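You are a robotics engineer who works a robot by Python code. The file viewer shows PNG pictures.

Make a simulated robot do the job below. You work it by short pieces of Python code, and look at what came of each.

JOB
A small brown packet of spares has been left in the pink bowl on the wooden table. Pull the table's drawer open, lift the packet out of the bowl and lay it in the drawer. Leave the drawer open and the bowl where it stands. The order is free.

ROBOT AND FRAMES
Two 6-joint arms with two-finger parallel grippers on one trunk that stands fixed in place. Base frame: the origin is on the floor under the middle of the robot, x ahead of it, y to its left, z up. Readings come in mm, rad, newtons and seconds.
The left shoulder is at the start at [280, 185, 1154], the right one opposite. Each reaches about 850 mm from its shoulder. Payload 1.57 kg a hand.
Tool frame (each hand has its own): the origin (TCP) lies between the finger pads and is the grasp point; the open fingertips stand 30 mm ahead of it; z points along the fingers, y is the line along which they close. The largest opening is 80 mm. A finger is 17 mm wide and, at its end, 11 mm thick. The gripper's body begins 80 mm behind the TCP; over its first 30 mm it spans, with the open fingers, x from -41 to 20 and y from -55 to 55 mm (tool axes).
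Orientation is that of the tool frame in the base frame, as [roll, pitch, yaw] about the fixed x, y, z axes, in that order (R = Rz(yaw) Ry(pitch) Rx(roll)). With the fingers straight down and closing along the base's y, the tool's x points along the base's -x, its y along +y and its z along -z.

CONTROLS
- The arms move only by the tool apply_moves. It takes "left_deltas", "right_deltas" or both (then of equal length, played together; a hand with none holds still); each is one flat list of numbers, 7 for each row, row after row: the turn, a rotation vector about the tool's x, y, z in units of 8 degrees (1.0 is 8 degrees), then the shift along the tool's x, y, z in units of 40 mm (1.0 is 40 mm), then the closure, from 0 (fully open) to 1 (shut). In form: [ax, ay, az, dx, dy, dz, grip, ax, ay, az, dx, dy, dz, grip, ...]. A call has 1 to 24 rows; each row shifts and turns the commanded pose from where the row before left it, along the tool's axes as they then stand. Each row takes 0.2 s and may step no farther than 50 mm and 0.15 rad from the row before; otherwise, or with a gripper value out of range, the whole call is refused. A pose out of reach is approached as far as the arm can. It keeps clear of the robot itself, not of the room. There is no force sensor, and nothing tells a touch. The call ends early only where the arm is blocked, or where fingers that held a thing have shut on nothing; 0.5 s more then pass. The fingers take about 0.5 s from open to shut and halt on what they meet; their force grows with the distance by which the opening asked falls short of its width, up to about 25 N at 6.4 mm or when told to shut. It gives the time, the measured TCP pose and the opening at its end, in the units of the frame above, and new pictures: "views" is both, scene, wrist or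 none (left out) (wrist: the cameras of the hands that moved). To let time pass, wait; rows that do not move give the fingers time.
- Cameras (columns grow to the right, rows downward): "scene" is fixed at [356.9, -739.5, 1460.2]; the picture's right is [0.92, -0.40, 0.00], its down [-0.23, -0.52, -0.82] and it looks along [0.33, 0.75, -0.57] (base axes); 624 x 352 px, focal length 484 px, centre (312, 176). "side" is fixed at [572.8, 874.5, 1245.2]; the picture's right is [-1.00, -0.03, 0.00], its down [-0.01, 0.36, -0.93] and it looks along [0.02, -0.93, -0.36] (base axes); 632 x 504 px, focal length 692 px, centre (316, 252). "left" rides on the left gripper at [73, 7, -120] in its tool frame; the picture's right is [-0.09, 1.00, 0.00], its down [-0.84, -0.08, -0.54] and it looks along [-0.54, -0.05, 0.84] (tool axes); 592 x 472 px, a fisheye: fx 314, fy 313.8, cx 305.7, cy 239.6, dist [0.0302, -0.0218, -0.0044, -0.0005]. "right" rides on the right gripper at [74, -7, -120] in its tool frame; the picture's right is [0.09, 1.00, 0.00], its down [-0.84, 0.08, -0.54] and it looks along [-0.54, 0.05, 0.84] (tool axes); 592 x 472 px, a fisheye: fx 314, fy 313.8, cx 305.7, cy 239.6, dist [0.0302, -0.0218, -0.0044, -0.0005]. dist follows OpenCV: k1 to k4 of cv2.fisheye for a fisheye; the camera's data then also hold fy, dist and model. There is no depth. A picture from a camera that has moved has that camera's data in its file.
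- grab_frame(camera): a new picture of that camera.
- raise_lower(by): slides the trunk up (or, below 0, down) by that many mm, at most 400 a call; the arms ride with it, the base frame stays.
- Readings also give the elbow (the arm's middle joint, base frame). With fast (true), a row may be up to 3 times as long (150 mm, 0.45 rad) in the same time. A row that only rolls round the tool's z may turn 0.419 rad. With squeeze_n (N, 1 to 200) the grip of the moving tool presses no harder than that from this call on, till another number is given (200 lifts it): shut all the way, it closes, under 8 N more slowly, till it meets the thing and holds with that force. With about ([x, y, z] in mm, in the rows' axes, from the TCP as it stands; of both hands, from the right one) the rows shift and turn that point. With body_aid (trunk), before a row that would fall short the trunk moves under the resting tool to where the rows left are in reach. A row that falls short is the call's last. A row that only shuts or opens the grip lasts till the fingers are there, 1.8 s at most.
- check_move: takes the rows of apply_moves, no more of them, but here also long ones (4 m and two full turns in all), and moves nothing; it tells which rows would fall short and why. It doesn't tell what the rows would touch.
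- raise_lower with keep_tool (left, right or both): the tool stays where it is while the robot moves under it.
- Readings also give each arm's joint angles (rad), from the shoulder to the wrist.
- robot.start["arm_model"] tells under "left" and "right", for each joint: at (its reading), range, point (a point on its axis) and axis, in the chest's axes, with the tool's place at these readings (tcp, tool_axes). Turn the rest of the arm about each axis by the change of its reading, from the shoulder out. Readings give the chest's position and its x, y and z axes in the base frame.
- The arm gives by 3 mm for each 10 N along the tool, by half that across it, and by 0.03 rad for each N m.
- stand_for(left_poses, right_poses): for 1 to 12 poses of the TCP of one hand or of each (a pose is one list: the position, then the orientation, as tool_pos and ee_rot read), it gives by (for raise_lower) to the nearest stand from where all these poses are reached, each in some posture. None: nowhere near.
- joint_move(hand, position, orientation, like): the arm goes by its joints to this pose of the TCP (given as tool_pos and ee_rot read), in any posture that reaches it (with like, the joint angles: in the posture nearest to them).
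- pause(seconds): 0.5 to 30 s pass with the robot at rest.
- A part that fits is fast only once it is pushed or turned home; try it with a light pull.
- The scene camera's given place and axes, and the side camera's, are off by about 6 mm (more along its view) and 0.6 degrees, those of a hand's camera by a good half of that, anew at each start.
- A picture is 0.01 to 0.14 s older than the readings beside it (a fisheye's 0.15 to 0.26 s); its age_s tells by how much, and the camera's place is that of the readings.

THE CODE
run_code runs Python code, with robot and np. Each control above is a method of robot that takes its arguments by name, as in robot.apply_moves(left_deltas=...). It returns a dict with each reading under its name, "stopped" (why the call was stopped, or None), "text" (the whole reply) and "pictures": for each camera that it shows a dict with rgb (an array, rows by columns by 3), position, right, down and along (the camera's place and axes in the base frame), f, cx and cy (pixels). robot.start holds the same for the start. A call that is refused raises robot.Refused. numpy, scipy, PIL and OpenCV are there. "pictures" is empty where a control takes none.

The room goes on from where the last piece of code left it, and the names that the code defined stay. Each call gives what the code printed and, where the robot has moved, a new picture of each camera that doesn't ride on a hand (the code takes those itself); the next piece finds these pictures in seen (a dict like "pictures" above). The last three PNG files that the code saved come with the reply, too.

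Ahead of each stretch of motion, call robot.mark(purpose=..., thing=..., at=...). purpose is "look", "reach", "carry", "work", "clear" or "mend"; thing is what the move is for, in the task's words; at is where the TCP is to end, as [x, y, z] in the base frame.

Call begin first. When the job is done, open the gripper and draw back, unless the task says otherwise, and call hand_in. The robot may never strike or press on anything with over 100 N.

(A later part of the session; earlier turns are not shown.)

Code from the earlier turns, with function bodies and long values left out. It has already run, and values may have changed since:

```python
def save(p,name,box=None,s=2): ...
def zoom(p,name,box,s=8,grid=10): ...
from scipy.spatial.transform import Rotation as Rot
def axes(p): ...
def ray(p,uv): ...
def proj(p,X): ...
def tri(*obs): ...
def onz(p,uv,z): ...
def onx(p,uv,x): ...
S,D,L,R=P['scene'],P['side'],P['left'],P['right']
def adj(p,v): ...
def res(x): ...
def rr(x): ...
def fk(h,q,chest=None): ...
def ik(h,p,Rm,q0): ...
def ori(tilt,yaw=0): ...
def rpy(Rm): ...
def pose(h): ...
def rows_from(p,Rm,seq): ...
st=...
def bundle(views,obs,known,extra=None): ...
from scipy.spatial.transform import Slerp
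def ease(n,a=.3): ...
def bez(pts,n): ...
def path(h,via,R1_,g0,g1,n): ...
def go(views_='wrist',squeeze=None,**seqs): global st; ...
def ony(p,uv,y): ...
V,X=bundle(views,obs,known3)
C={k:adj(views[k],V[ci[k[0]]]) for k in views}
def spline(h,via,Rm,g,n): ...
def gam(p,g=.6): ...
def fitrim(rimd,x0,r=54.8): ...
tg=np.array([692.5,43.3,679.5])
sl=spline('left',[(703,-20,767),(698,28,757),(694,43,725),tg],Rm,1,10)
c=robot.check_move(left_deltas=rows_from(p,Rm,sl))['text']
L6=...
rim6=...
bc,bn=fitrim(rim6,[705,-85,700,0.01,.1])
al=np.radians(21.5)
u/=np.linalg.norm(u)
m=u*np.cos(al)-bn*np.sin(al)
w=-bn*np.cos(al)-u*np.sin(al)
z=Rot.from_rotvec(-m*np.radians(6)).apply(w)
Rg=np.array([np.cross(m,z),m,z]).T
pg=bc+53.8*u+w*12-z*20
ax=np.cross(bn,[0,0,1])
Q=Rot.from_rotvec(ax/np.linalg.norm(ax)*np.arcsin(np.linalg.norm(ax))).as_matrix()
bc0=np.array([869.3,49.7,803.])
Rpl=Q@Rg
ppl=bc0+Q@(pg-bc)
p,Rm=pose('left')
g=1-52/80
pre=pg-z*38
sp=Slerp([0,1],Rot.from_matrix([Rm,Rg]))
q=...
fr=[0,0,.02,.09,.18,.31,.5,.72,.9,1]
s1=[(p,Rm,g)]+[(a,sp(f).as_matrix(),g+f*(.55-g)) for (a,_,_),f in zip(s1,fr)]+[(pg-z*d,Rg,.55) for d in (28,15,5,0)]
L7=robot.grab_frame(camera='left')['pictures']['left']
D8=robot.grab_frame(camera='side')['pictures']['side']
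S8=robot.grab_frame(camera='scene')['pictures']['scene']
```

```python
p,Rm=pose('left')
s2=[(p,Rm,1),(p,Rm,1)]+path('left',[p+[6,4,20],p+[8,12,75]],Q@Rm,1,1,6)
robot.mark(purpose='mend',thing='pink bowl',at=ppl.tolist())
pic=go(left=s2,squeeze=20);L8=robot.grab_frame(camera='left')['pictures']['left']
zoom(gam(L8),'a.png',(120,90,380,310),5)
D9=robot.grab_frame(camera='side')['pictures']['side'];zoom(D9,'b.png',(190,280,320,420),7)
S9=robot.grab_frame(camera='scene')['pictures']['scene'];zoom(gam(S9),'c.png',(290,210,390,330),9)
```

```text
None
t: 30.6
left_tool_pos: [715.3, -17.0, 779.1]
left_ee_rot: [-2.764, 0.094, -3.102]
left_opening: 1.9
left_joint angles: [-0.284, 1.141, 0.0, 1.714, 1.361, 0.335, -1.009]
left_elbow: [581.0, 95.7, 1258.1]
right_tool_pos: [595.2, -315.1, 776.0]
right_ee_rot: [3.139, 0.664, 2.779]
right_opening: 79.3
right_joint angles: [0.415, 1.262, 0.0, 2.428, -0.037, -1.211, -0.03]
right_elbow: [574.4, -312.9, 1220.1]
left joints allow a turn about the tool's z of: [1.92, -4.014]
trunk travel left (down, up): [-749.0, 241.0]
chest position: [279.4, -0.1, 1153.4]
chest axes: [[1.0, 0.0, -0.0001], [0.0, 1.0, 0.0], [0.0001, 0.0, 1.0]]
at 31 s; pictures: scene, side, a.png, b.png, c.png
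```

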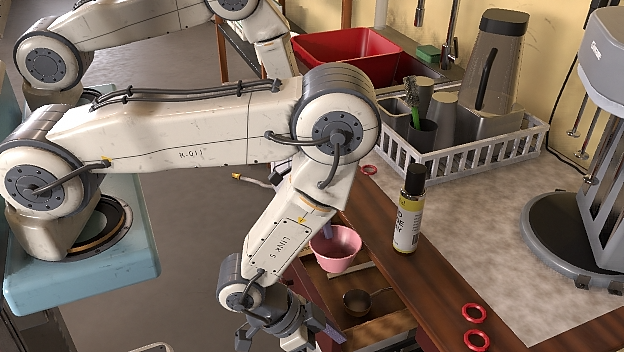

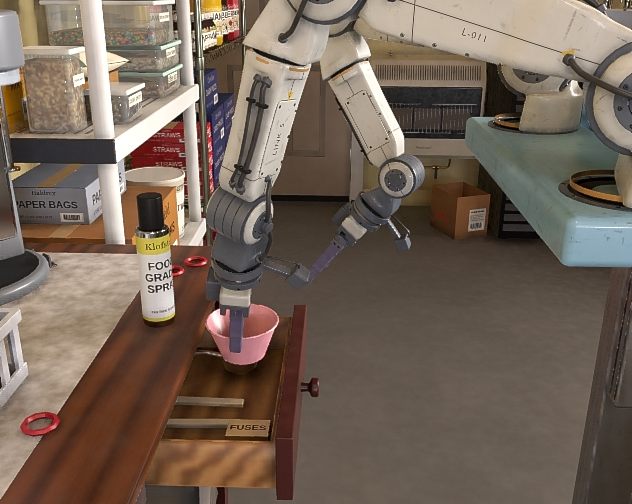

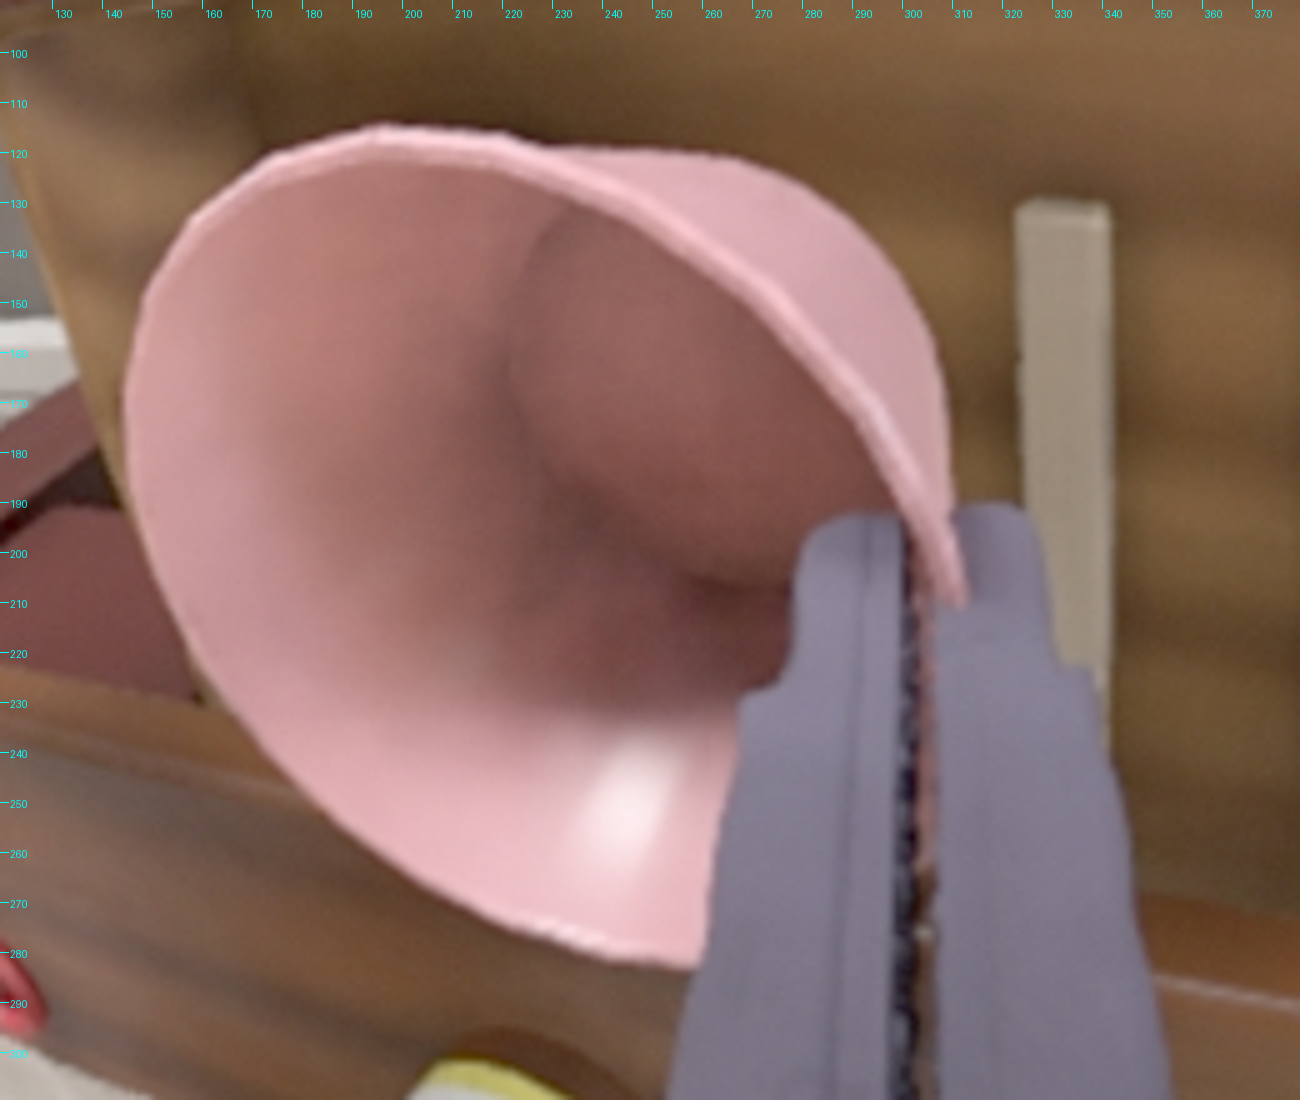

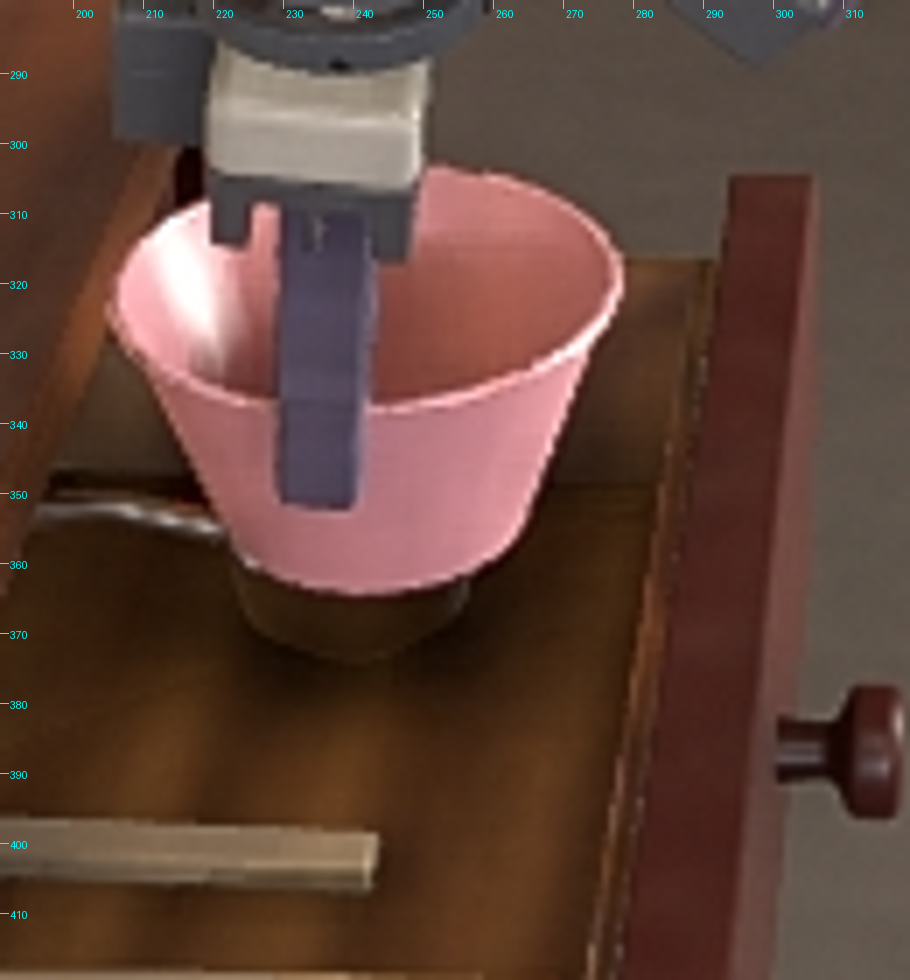

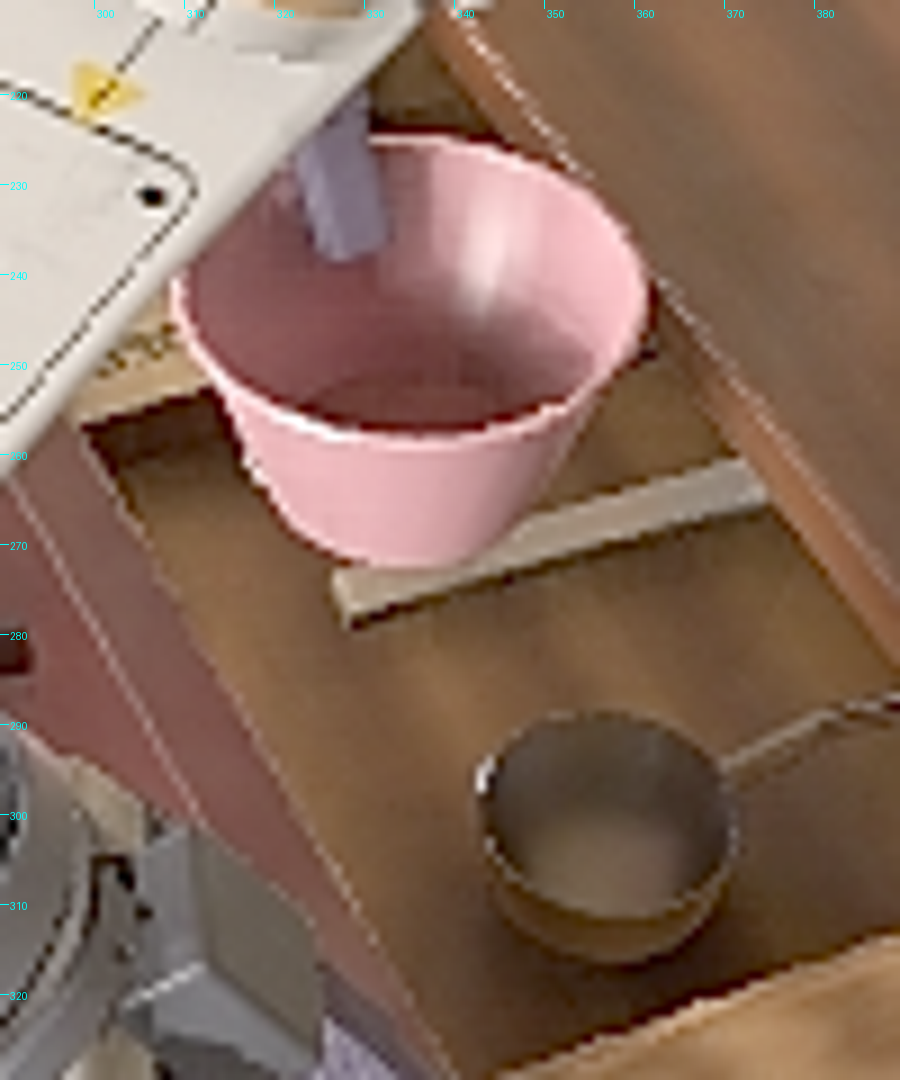

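```python
C['L8']=adj(L8,V[2])
rim8={'S':[(308.5,242),(361.6,242.5),(337,259.3),(335,224),(353,229),(313,250.5),(353,255.3),(323,256.7)],
'D':[(205.3,323),(278.7,319.5),(252,303.3),(246,338.7),(215,310),(270,308.5),(270,331.3),(218,335.3)],
'L8':[(144.3,173),(197,114),(157,133),(160,224),(200,264),(250,282.8),(275,145),(297,172),(240,124)]}
bc,bn=fitrim(rim8,[717,-73,772,0.01,.01])
p,Rm=pose('left')
ax=np.cross(bn,[0,0,1]);Q2=Rot.from_rotvec(ax).as_matrix()
Rpl=Q2@Rm;ppl=bc0+[0,0,-.5]+Q2@(p-bc);print(ppl)
s3=spline('left',[(717,5,822),(745,60,845),(810,98,846),ppl+[-6,0,24],ppl],Rm,1,13)
sp=Slerp([0,1],Rot.from_matrix([Rm,Rpl]))
s3=[(a,sp(min(1,(i+1)/9)).as_matrix(),1) for i,(a,_,_) in enumerate(s3)]
print(np.array([s[0] for s in s3]).round())
c=robot.check_move(left_deltas=rows_from(p,Rm,s3))['text'];print(c)
if 'every row' in c and bn[2]>.995 and np.linalg.norm(ppl-[867,106,810])<6:
    robot.mark(purpose='mend',thing='pink bowl',at=ppl.tolist())
    pic=go(left=s3);L9=robot.grab_frame(camera='left')['pictures']['left']
    zoom(gam(L9),'a.png',(120,90,380,310),5)
    D9=robot.grab_frame(camera='side')['pictures']['side'];zoom(D9,'b.png',(60,300,230,430))
    S9=robot.grab_frame(camera='scene')['pictures']['scene'];zoom(S9,'c.png',(320,150,440,290))
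```

```text
centre [713.938 -70.929 773.997] n [-0.024  0.058  0.998] tilt 3.6141516876735587 foot [715.337 -74.375 715.115] [ 0.1  0.7  0.6  0.7  0.4 -0.5  1.2 -0.2  0.5  0.5 -0.3  0.3 -0.8 -0.1
  0.   0.6  0.   0.5  1.   0.2 -0.1  0.9  0.8  0.4 -1.3]
[870.82  103.24  810.708]
[[715. -14. 788.]
 [716.  -9. 802.]
 [717.   1. 818.]
 [721.  19. 831.]
 [734.  44. 842.]
 [750.  65. 845.]
 [772.  82. 846.]
 [798.  95. 846.]
 [825. 100. 845.]
 [853. 103. 840.]
 [866. 103. 834.]
 [870. 103. 821.]
 [871. 103. 811.]]
every row is in reach
None
t: 33.8
left_tool_pos: [869.3, 103.6, 811.3]
left_ee_rot: [-2.824, 0.078, -3.108]
left_opening: 1.9
left_joint angles: [-0.021, 1.347, 0.0, 0.948, 0.442, 0.803, -0.26]
left_elbow: [610.9, 178.2, 1194.2]
right_tool_pos: [595.2, -315.1, 776.0]
right_ee_rot: [3.139, 0.664, 2.779]
right_opening: 79.3
right_joint angles: [0.415, 1.262, 0.0, 2.428, -0.038, -1.211, -0.03]
right_elbow: [576.3, -317.6, 1218.1]
left joints allow a turn about the tool's z of: [2.618, -3.142]
trunk travel left (down, up): [-749.0, 241.0]
chest position: [279.4, -0.1, 1153.5]
chest axes: [[1.0, 0.0, -0.0001], [0.0, 1.0, 0.0], [0.0001, 0.0, 1.0]]
at 34 s; pictures: scene, side, a.png, b.png, c.png
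```

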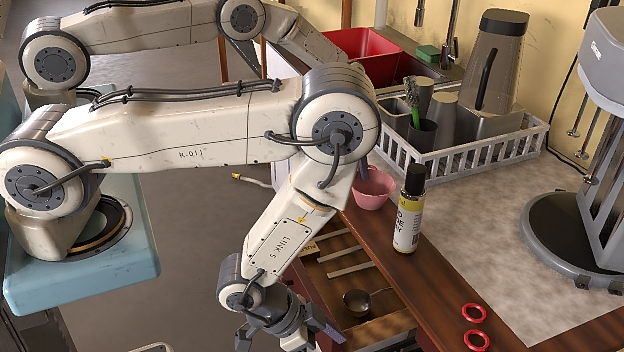

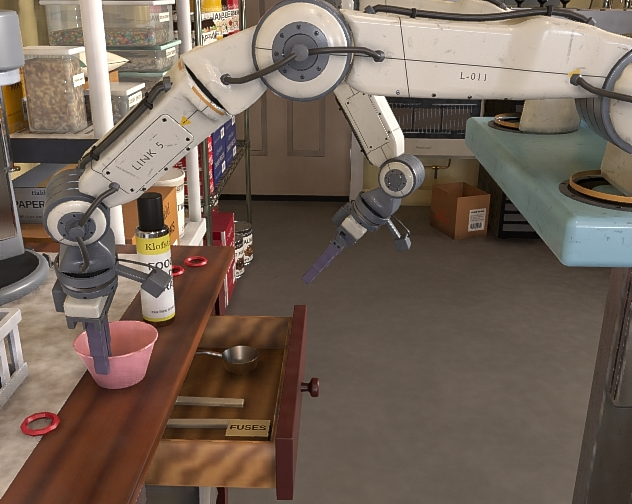

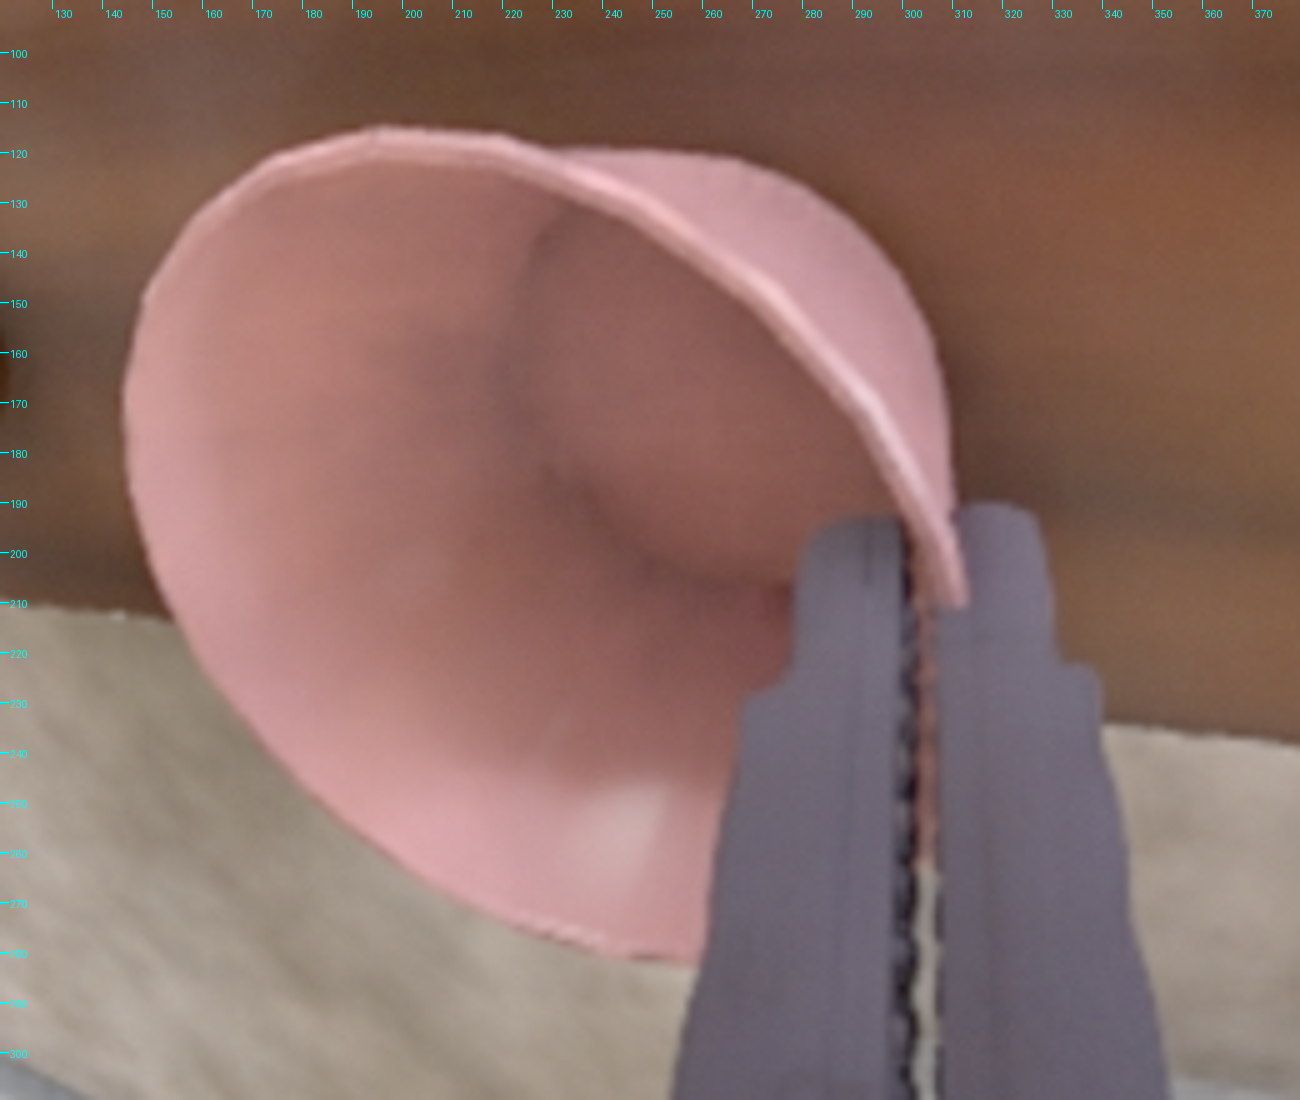

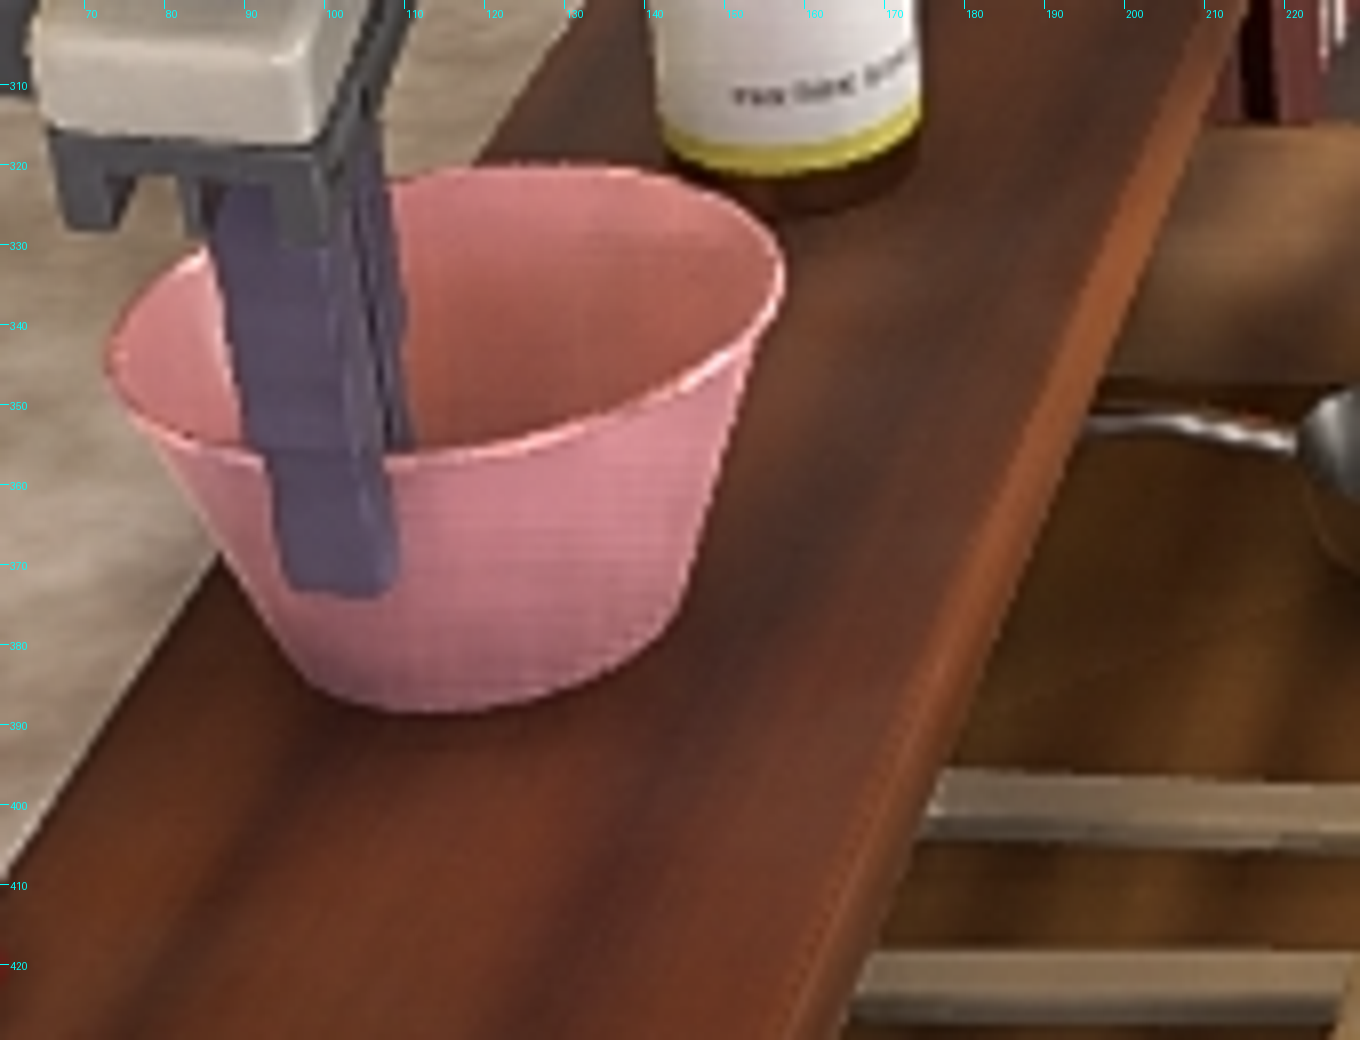

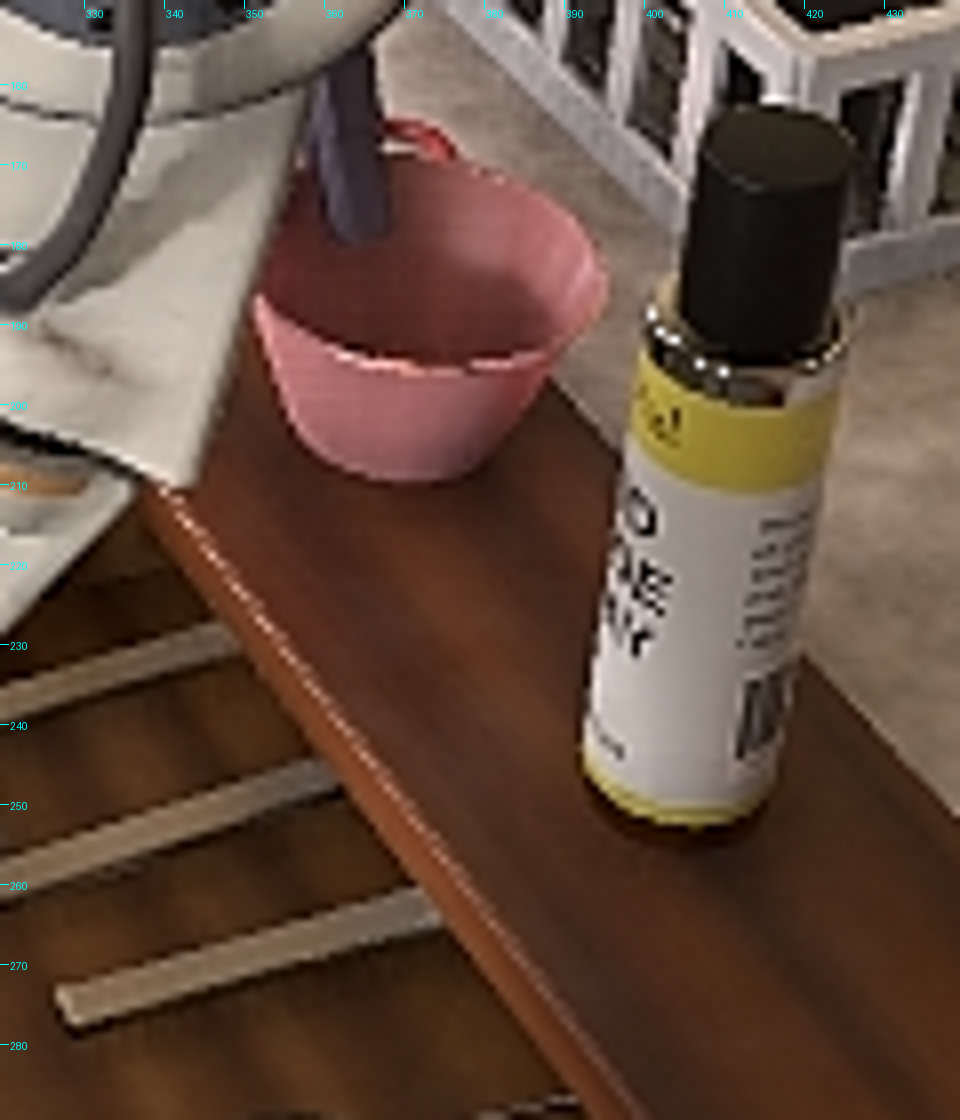

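```python
p,Rm=pose('left');p1=p+[0,0,-.8]
end=np.array([780,170,950.])
s4=[(p1,Rm,1),(p1,Rm,.55)]+path('left',[p-Rm[:,2]*70,p-Rm[:,2]*110,end],Rm,.55,0,8)
robot.mark(purpose='clear',thing='pink bowl',at=end.tolist())
pic=go(left=s4);L10=robot.grab_frame(camera='left')['pictures']['left']
save(L10,'a.png')
D10=robot.grab_frame(camera='side')['pictures']['side']
a=np.hstack([np.asarray(D['rgb'])[180:,:330],np.asarray(D10['rgb'])[180:,:330]]);save({'rgb':a},'b.png',s=2.4)
```

```text
None
t: 36.4
left_tool_pos: [780.4, 168.6, 950.5]
left_ee_rot: [-2.828, 0.08, -3.104]
left_opening: 77.9
left_joint angles: [0.108, 0.806, 0.0, 1.595, 0.482, 0.745, -0.442]
left_elbow: [538.2, 215.5, 1357.1]
right_tool_pos: [595.2, -315.1, 776.0]
right_ee_rot: [3.139, 0.664, 2.779]
right_opening: 79.3
right_joint angles: [0.415, 1.262, 0.0, 2.428, -0.037, -1.211, -0.03]
right_elbow: [576.1, -314.0, 1219.9]
left joints allow a turn about the tool's z of: [2.443, -3.316]
trunk travel left (down, up): [-749.0, 241.0]
chest position: [279.4, -0.1, 1153.4]
chest axes: [[1.0, 0.0, -0.0001], [0.0, 1.0, 0.0], [0.0001, 0.0, 1.0]]
at 36 s; pictures: scene, side, a.png, b.png
```

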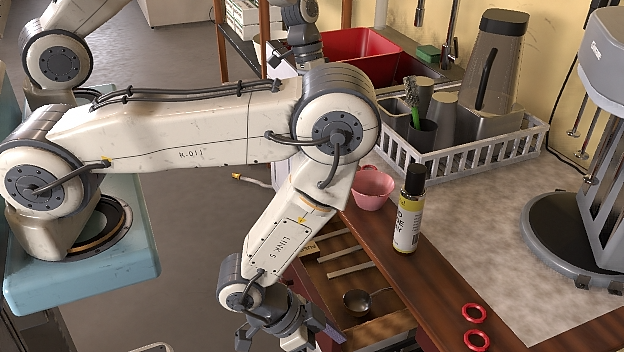

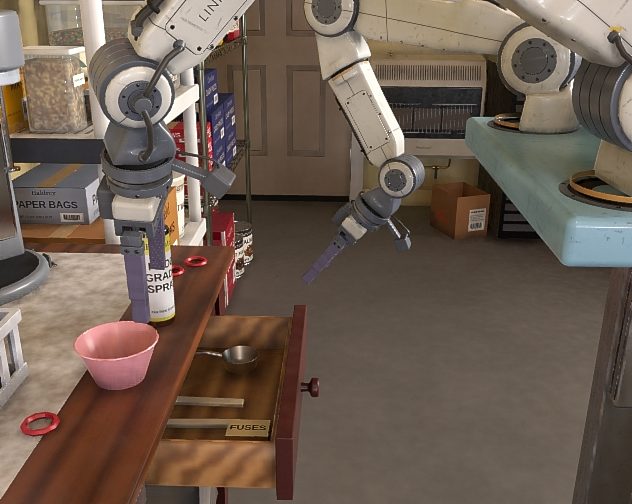

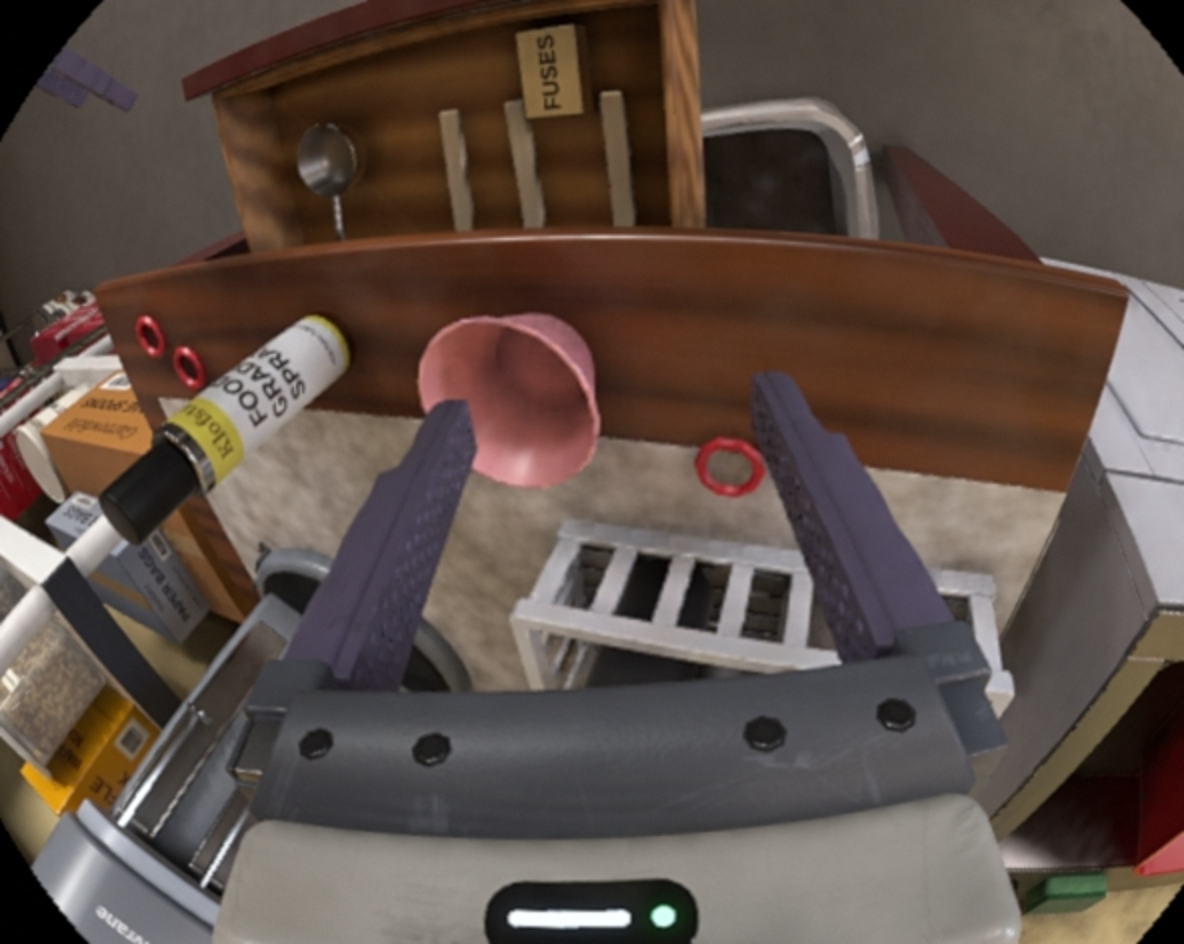

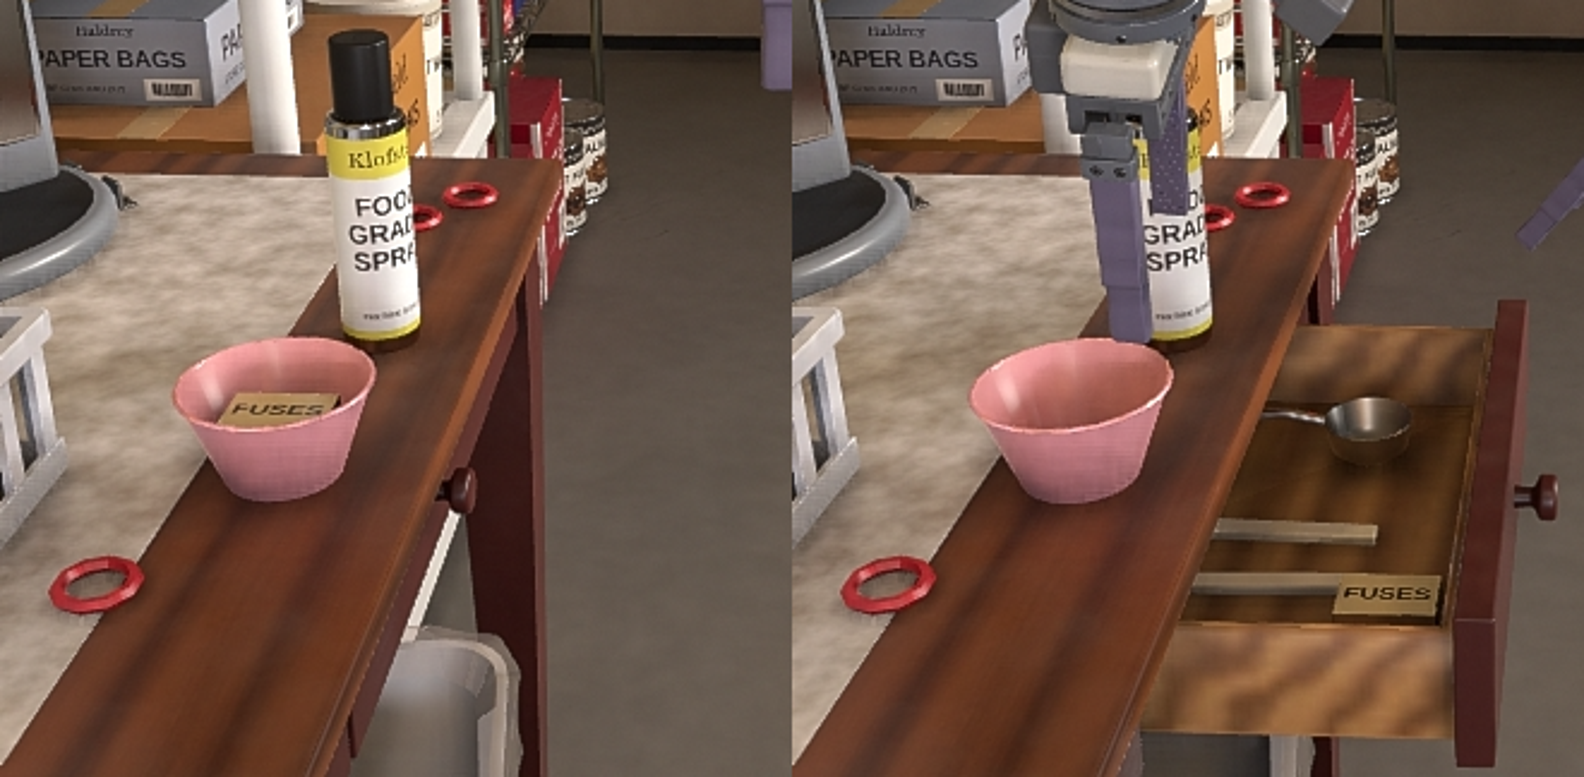

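Request:
hand_in()

```text
Handed in.
```

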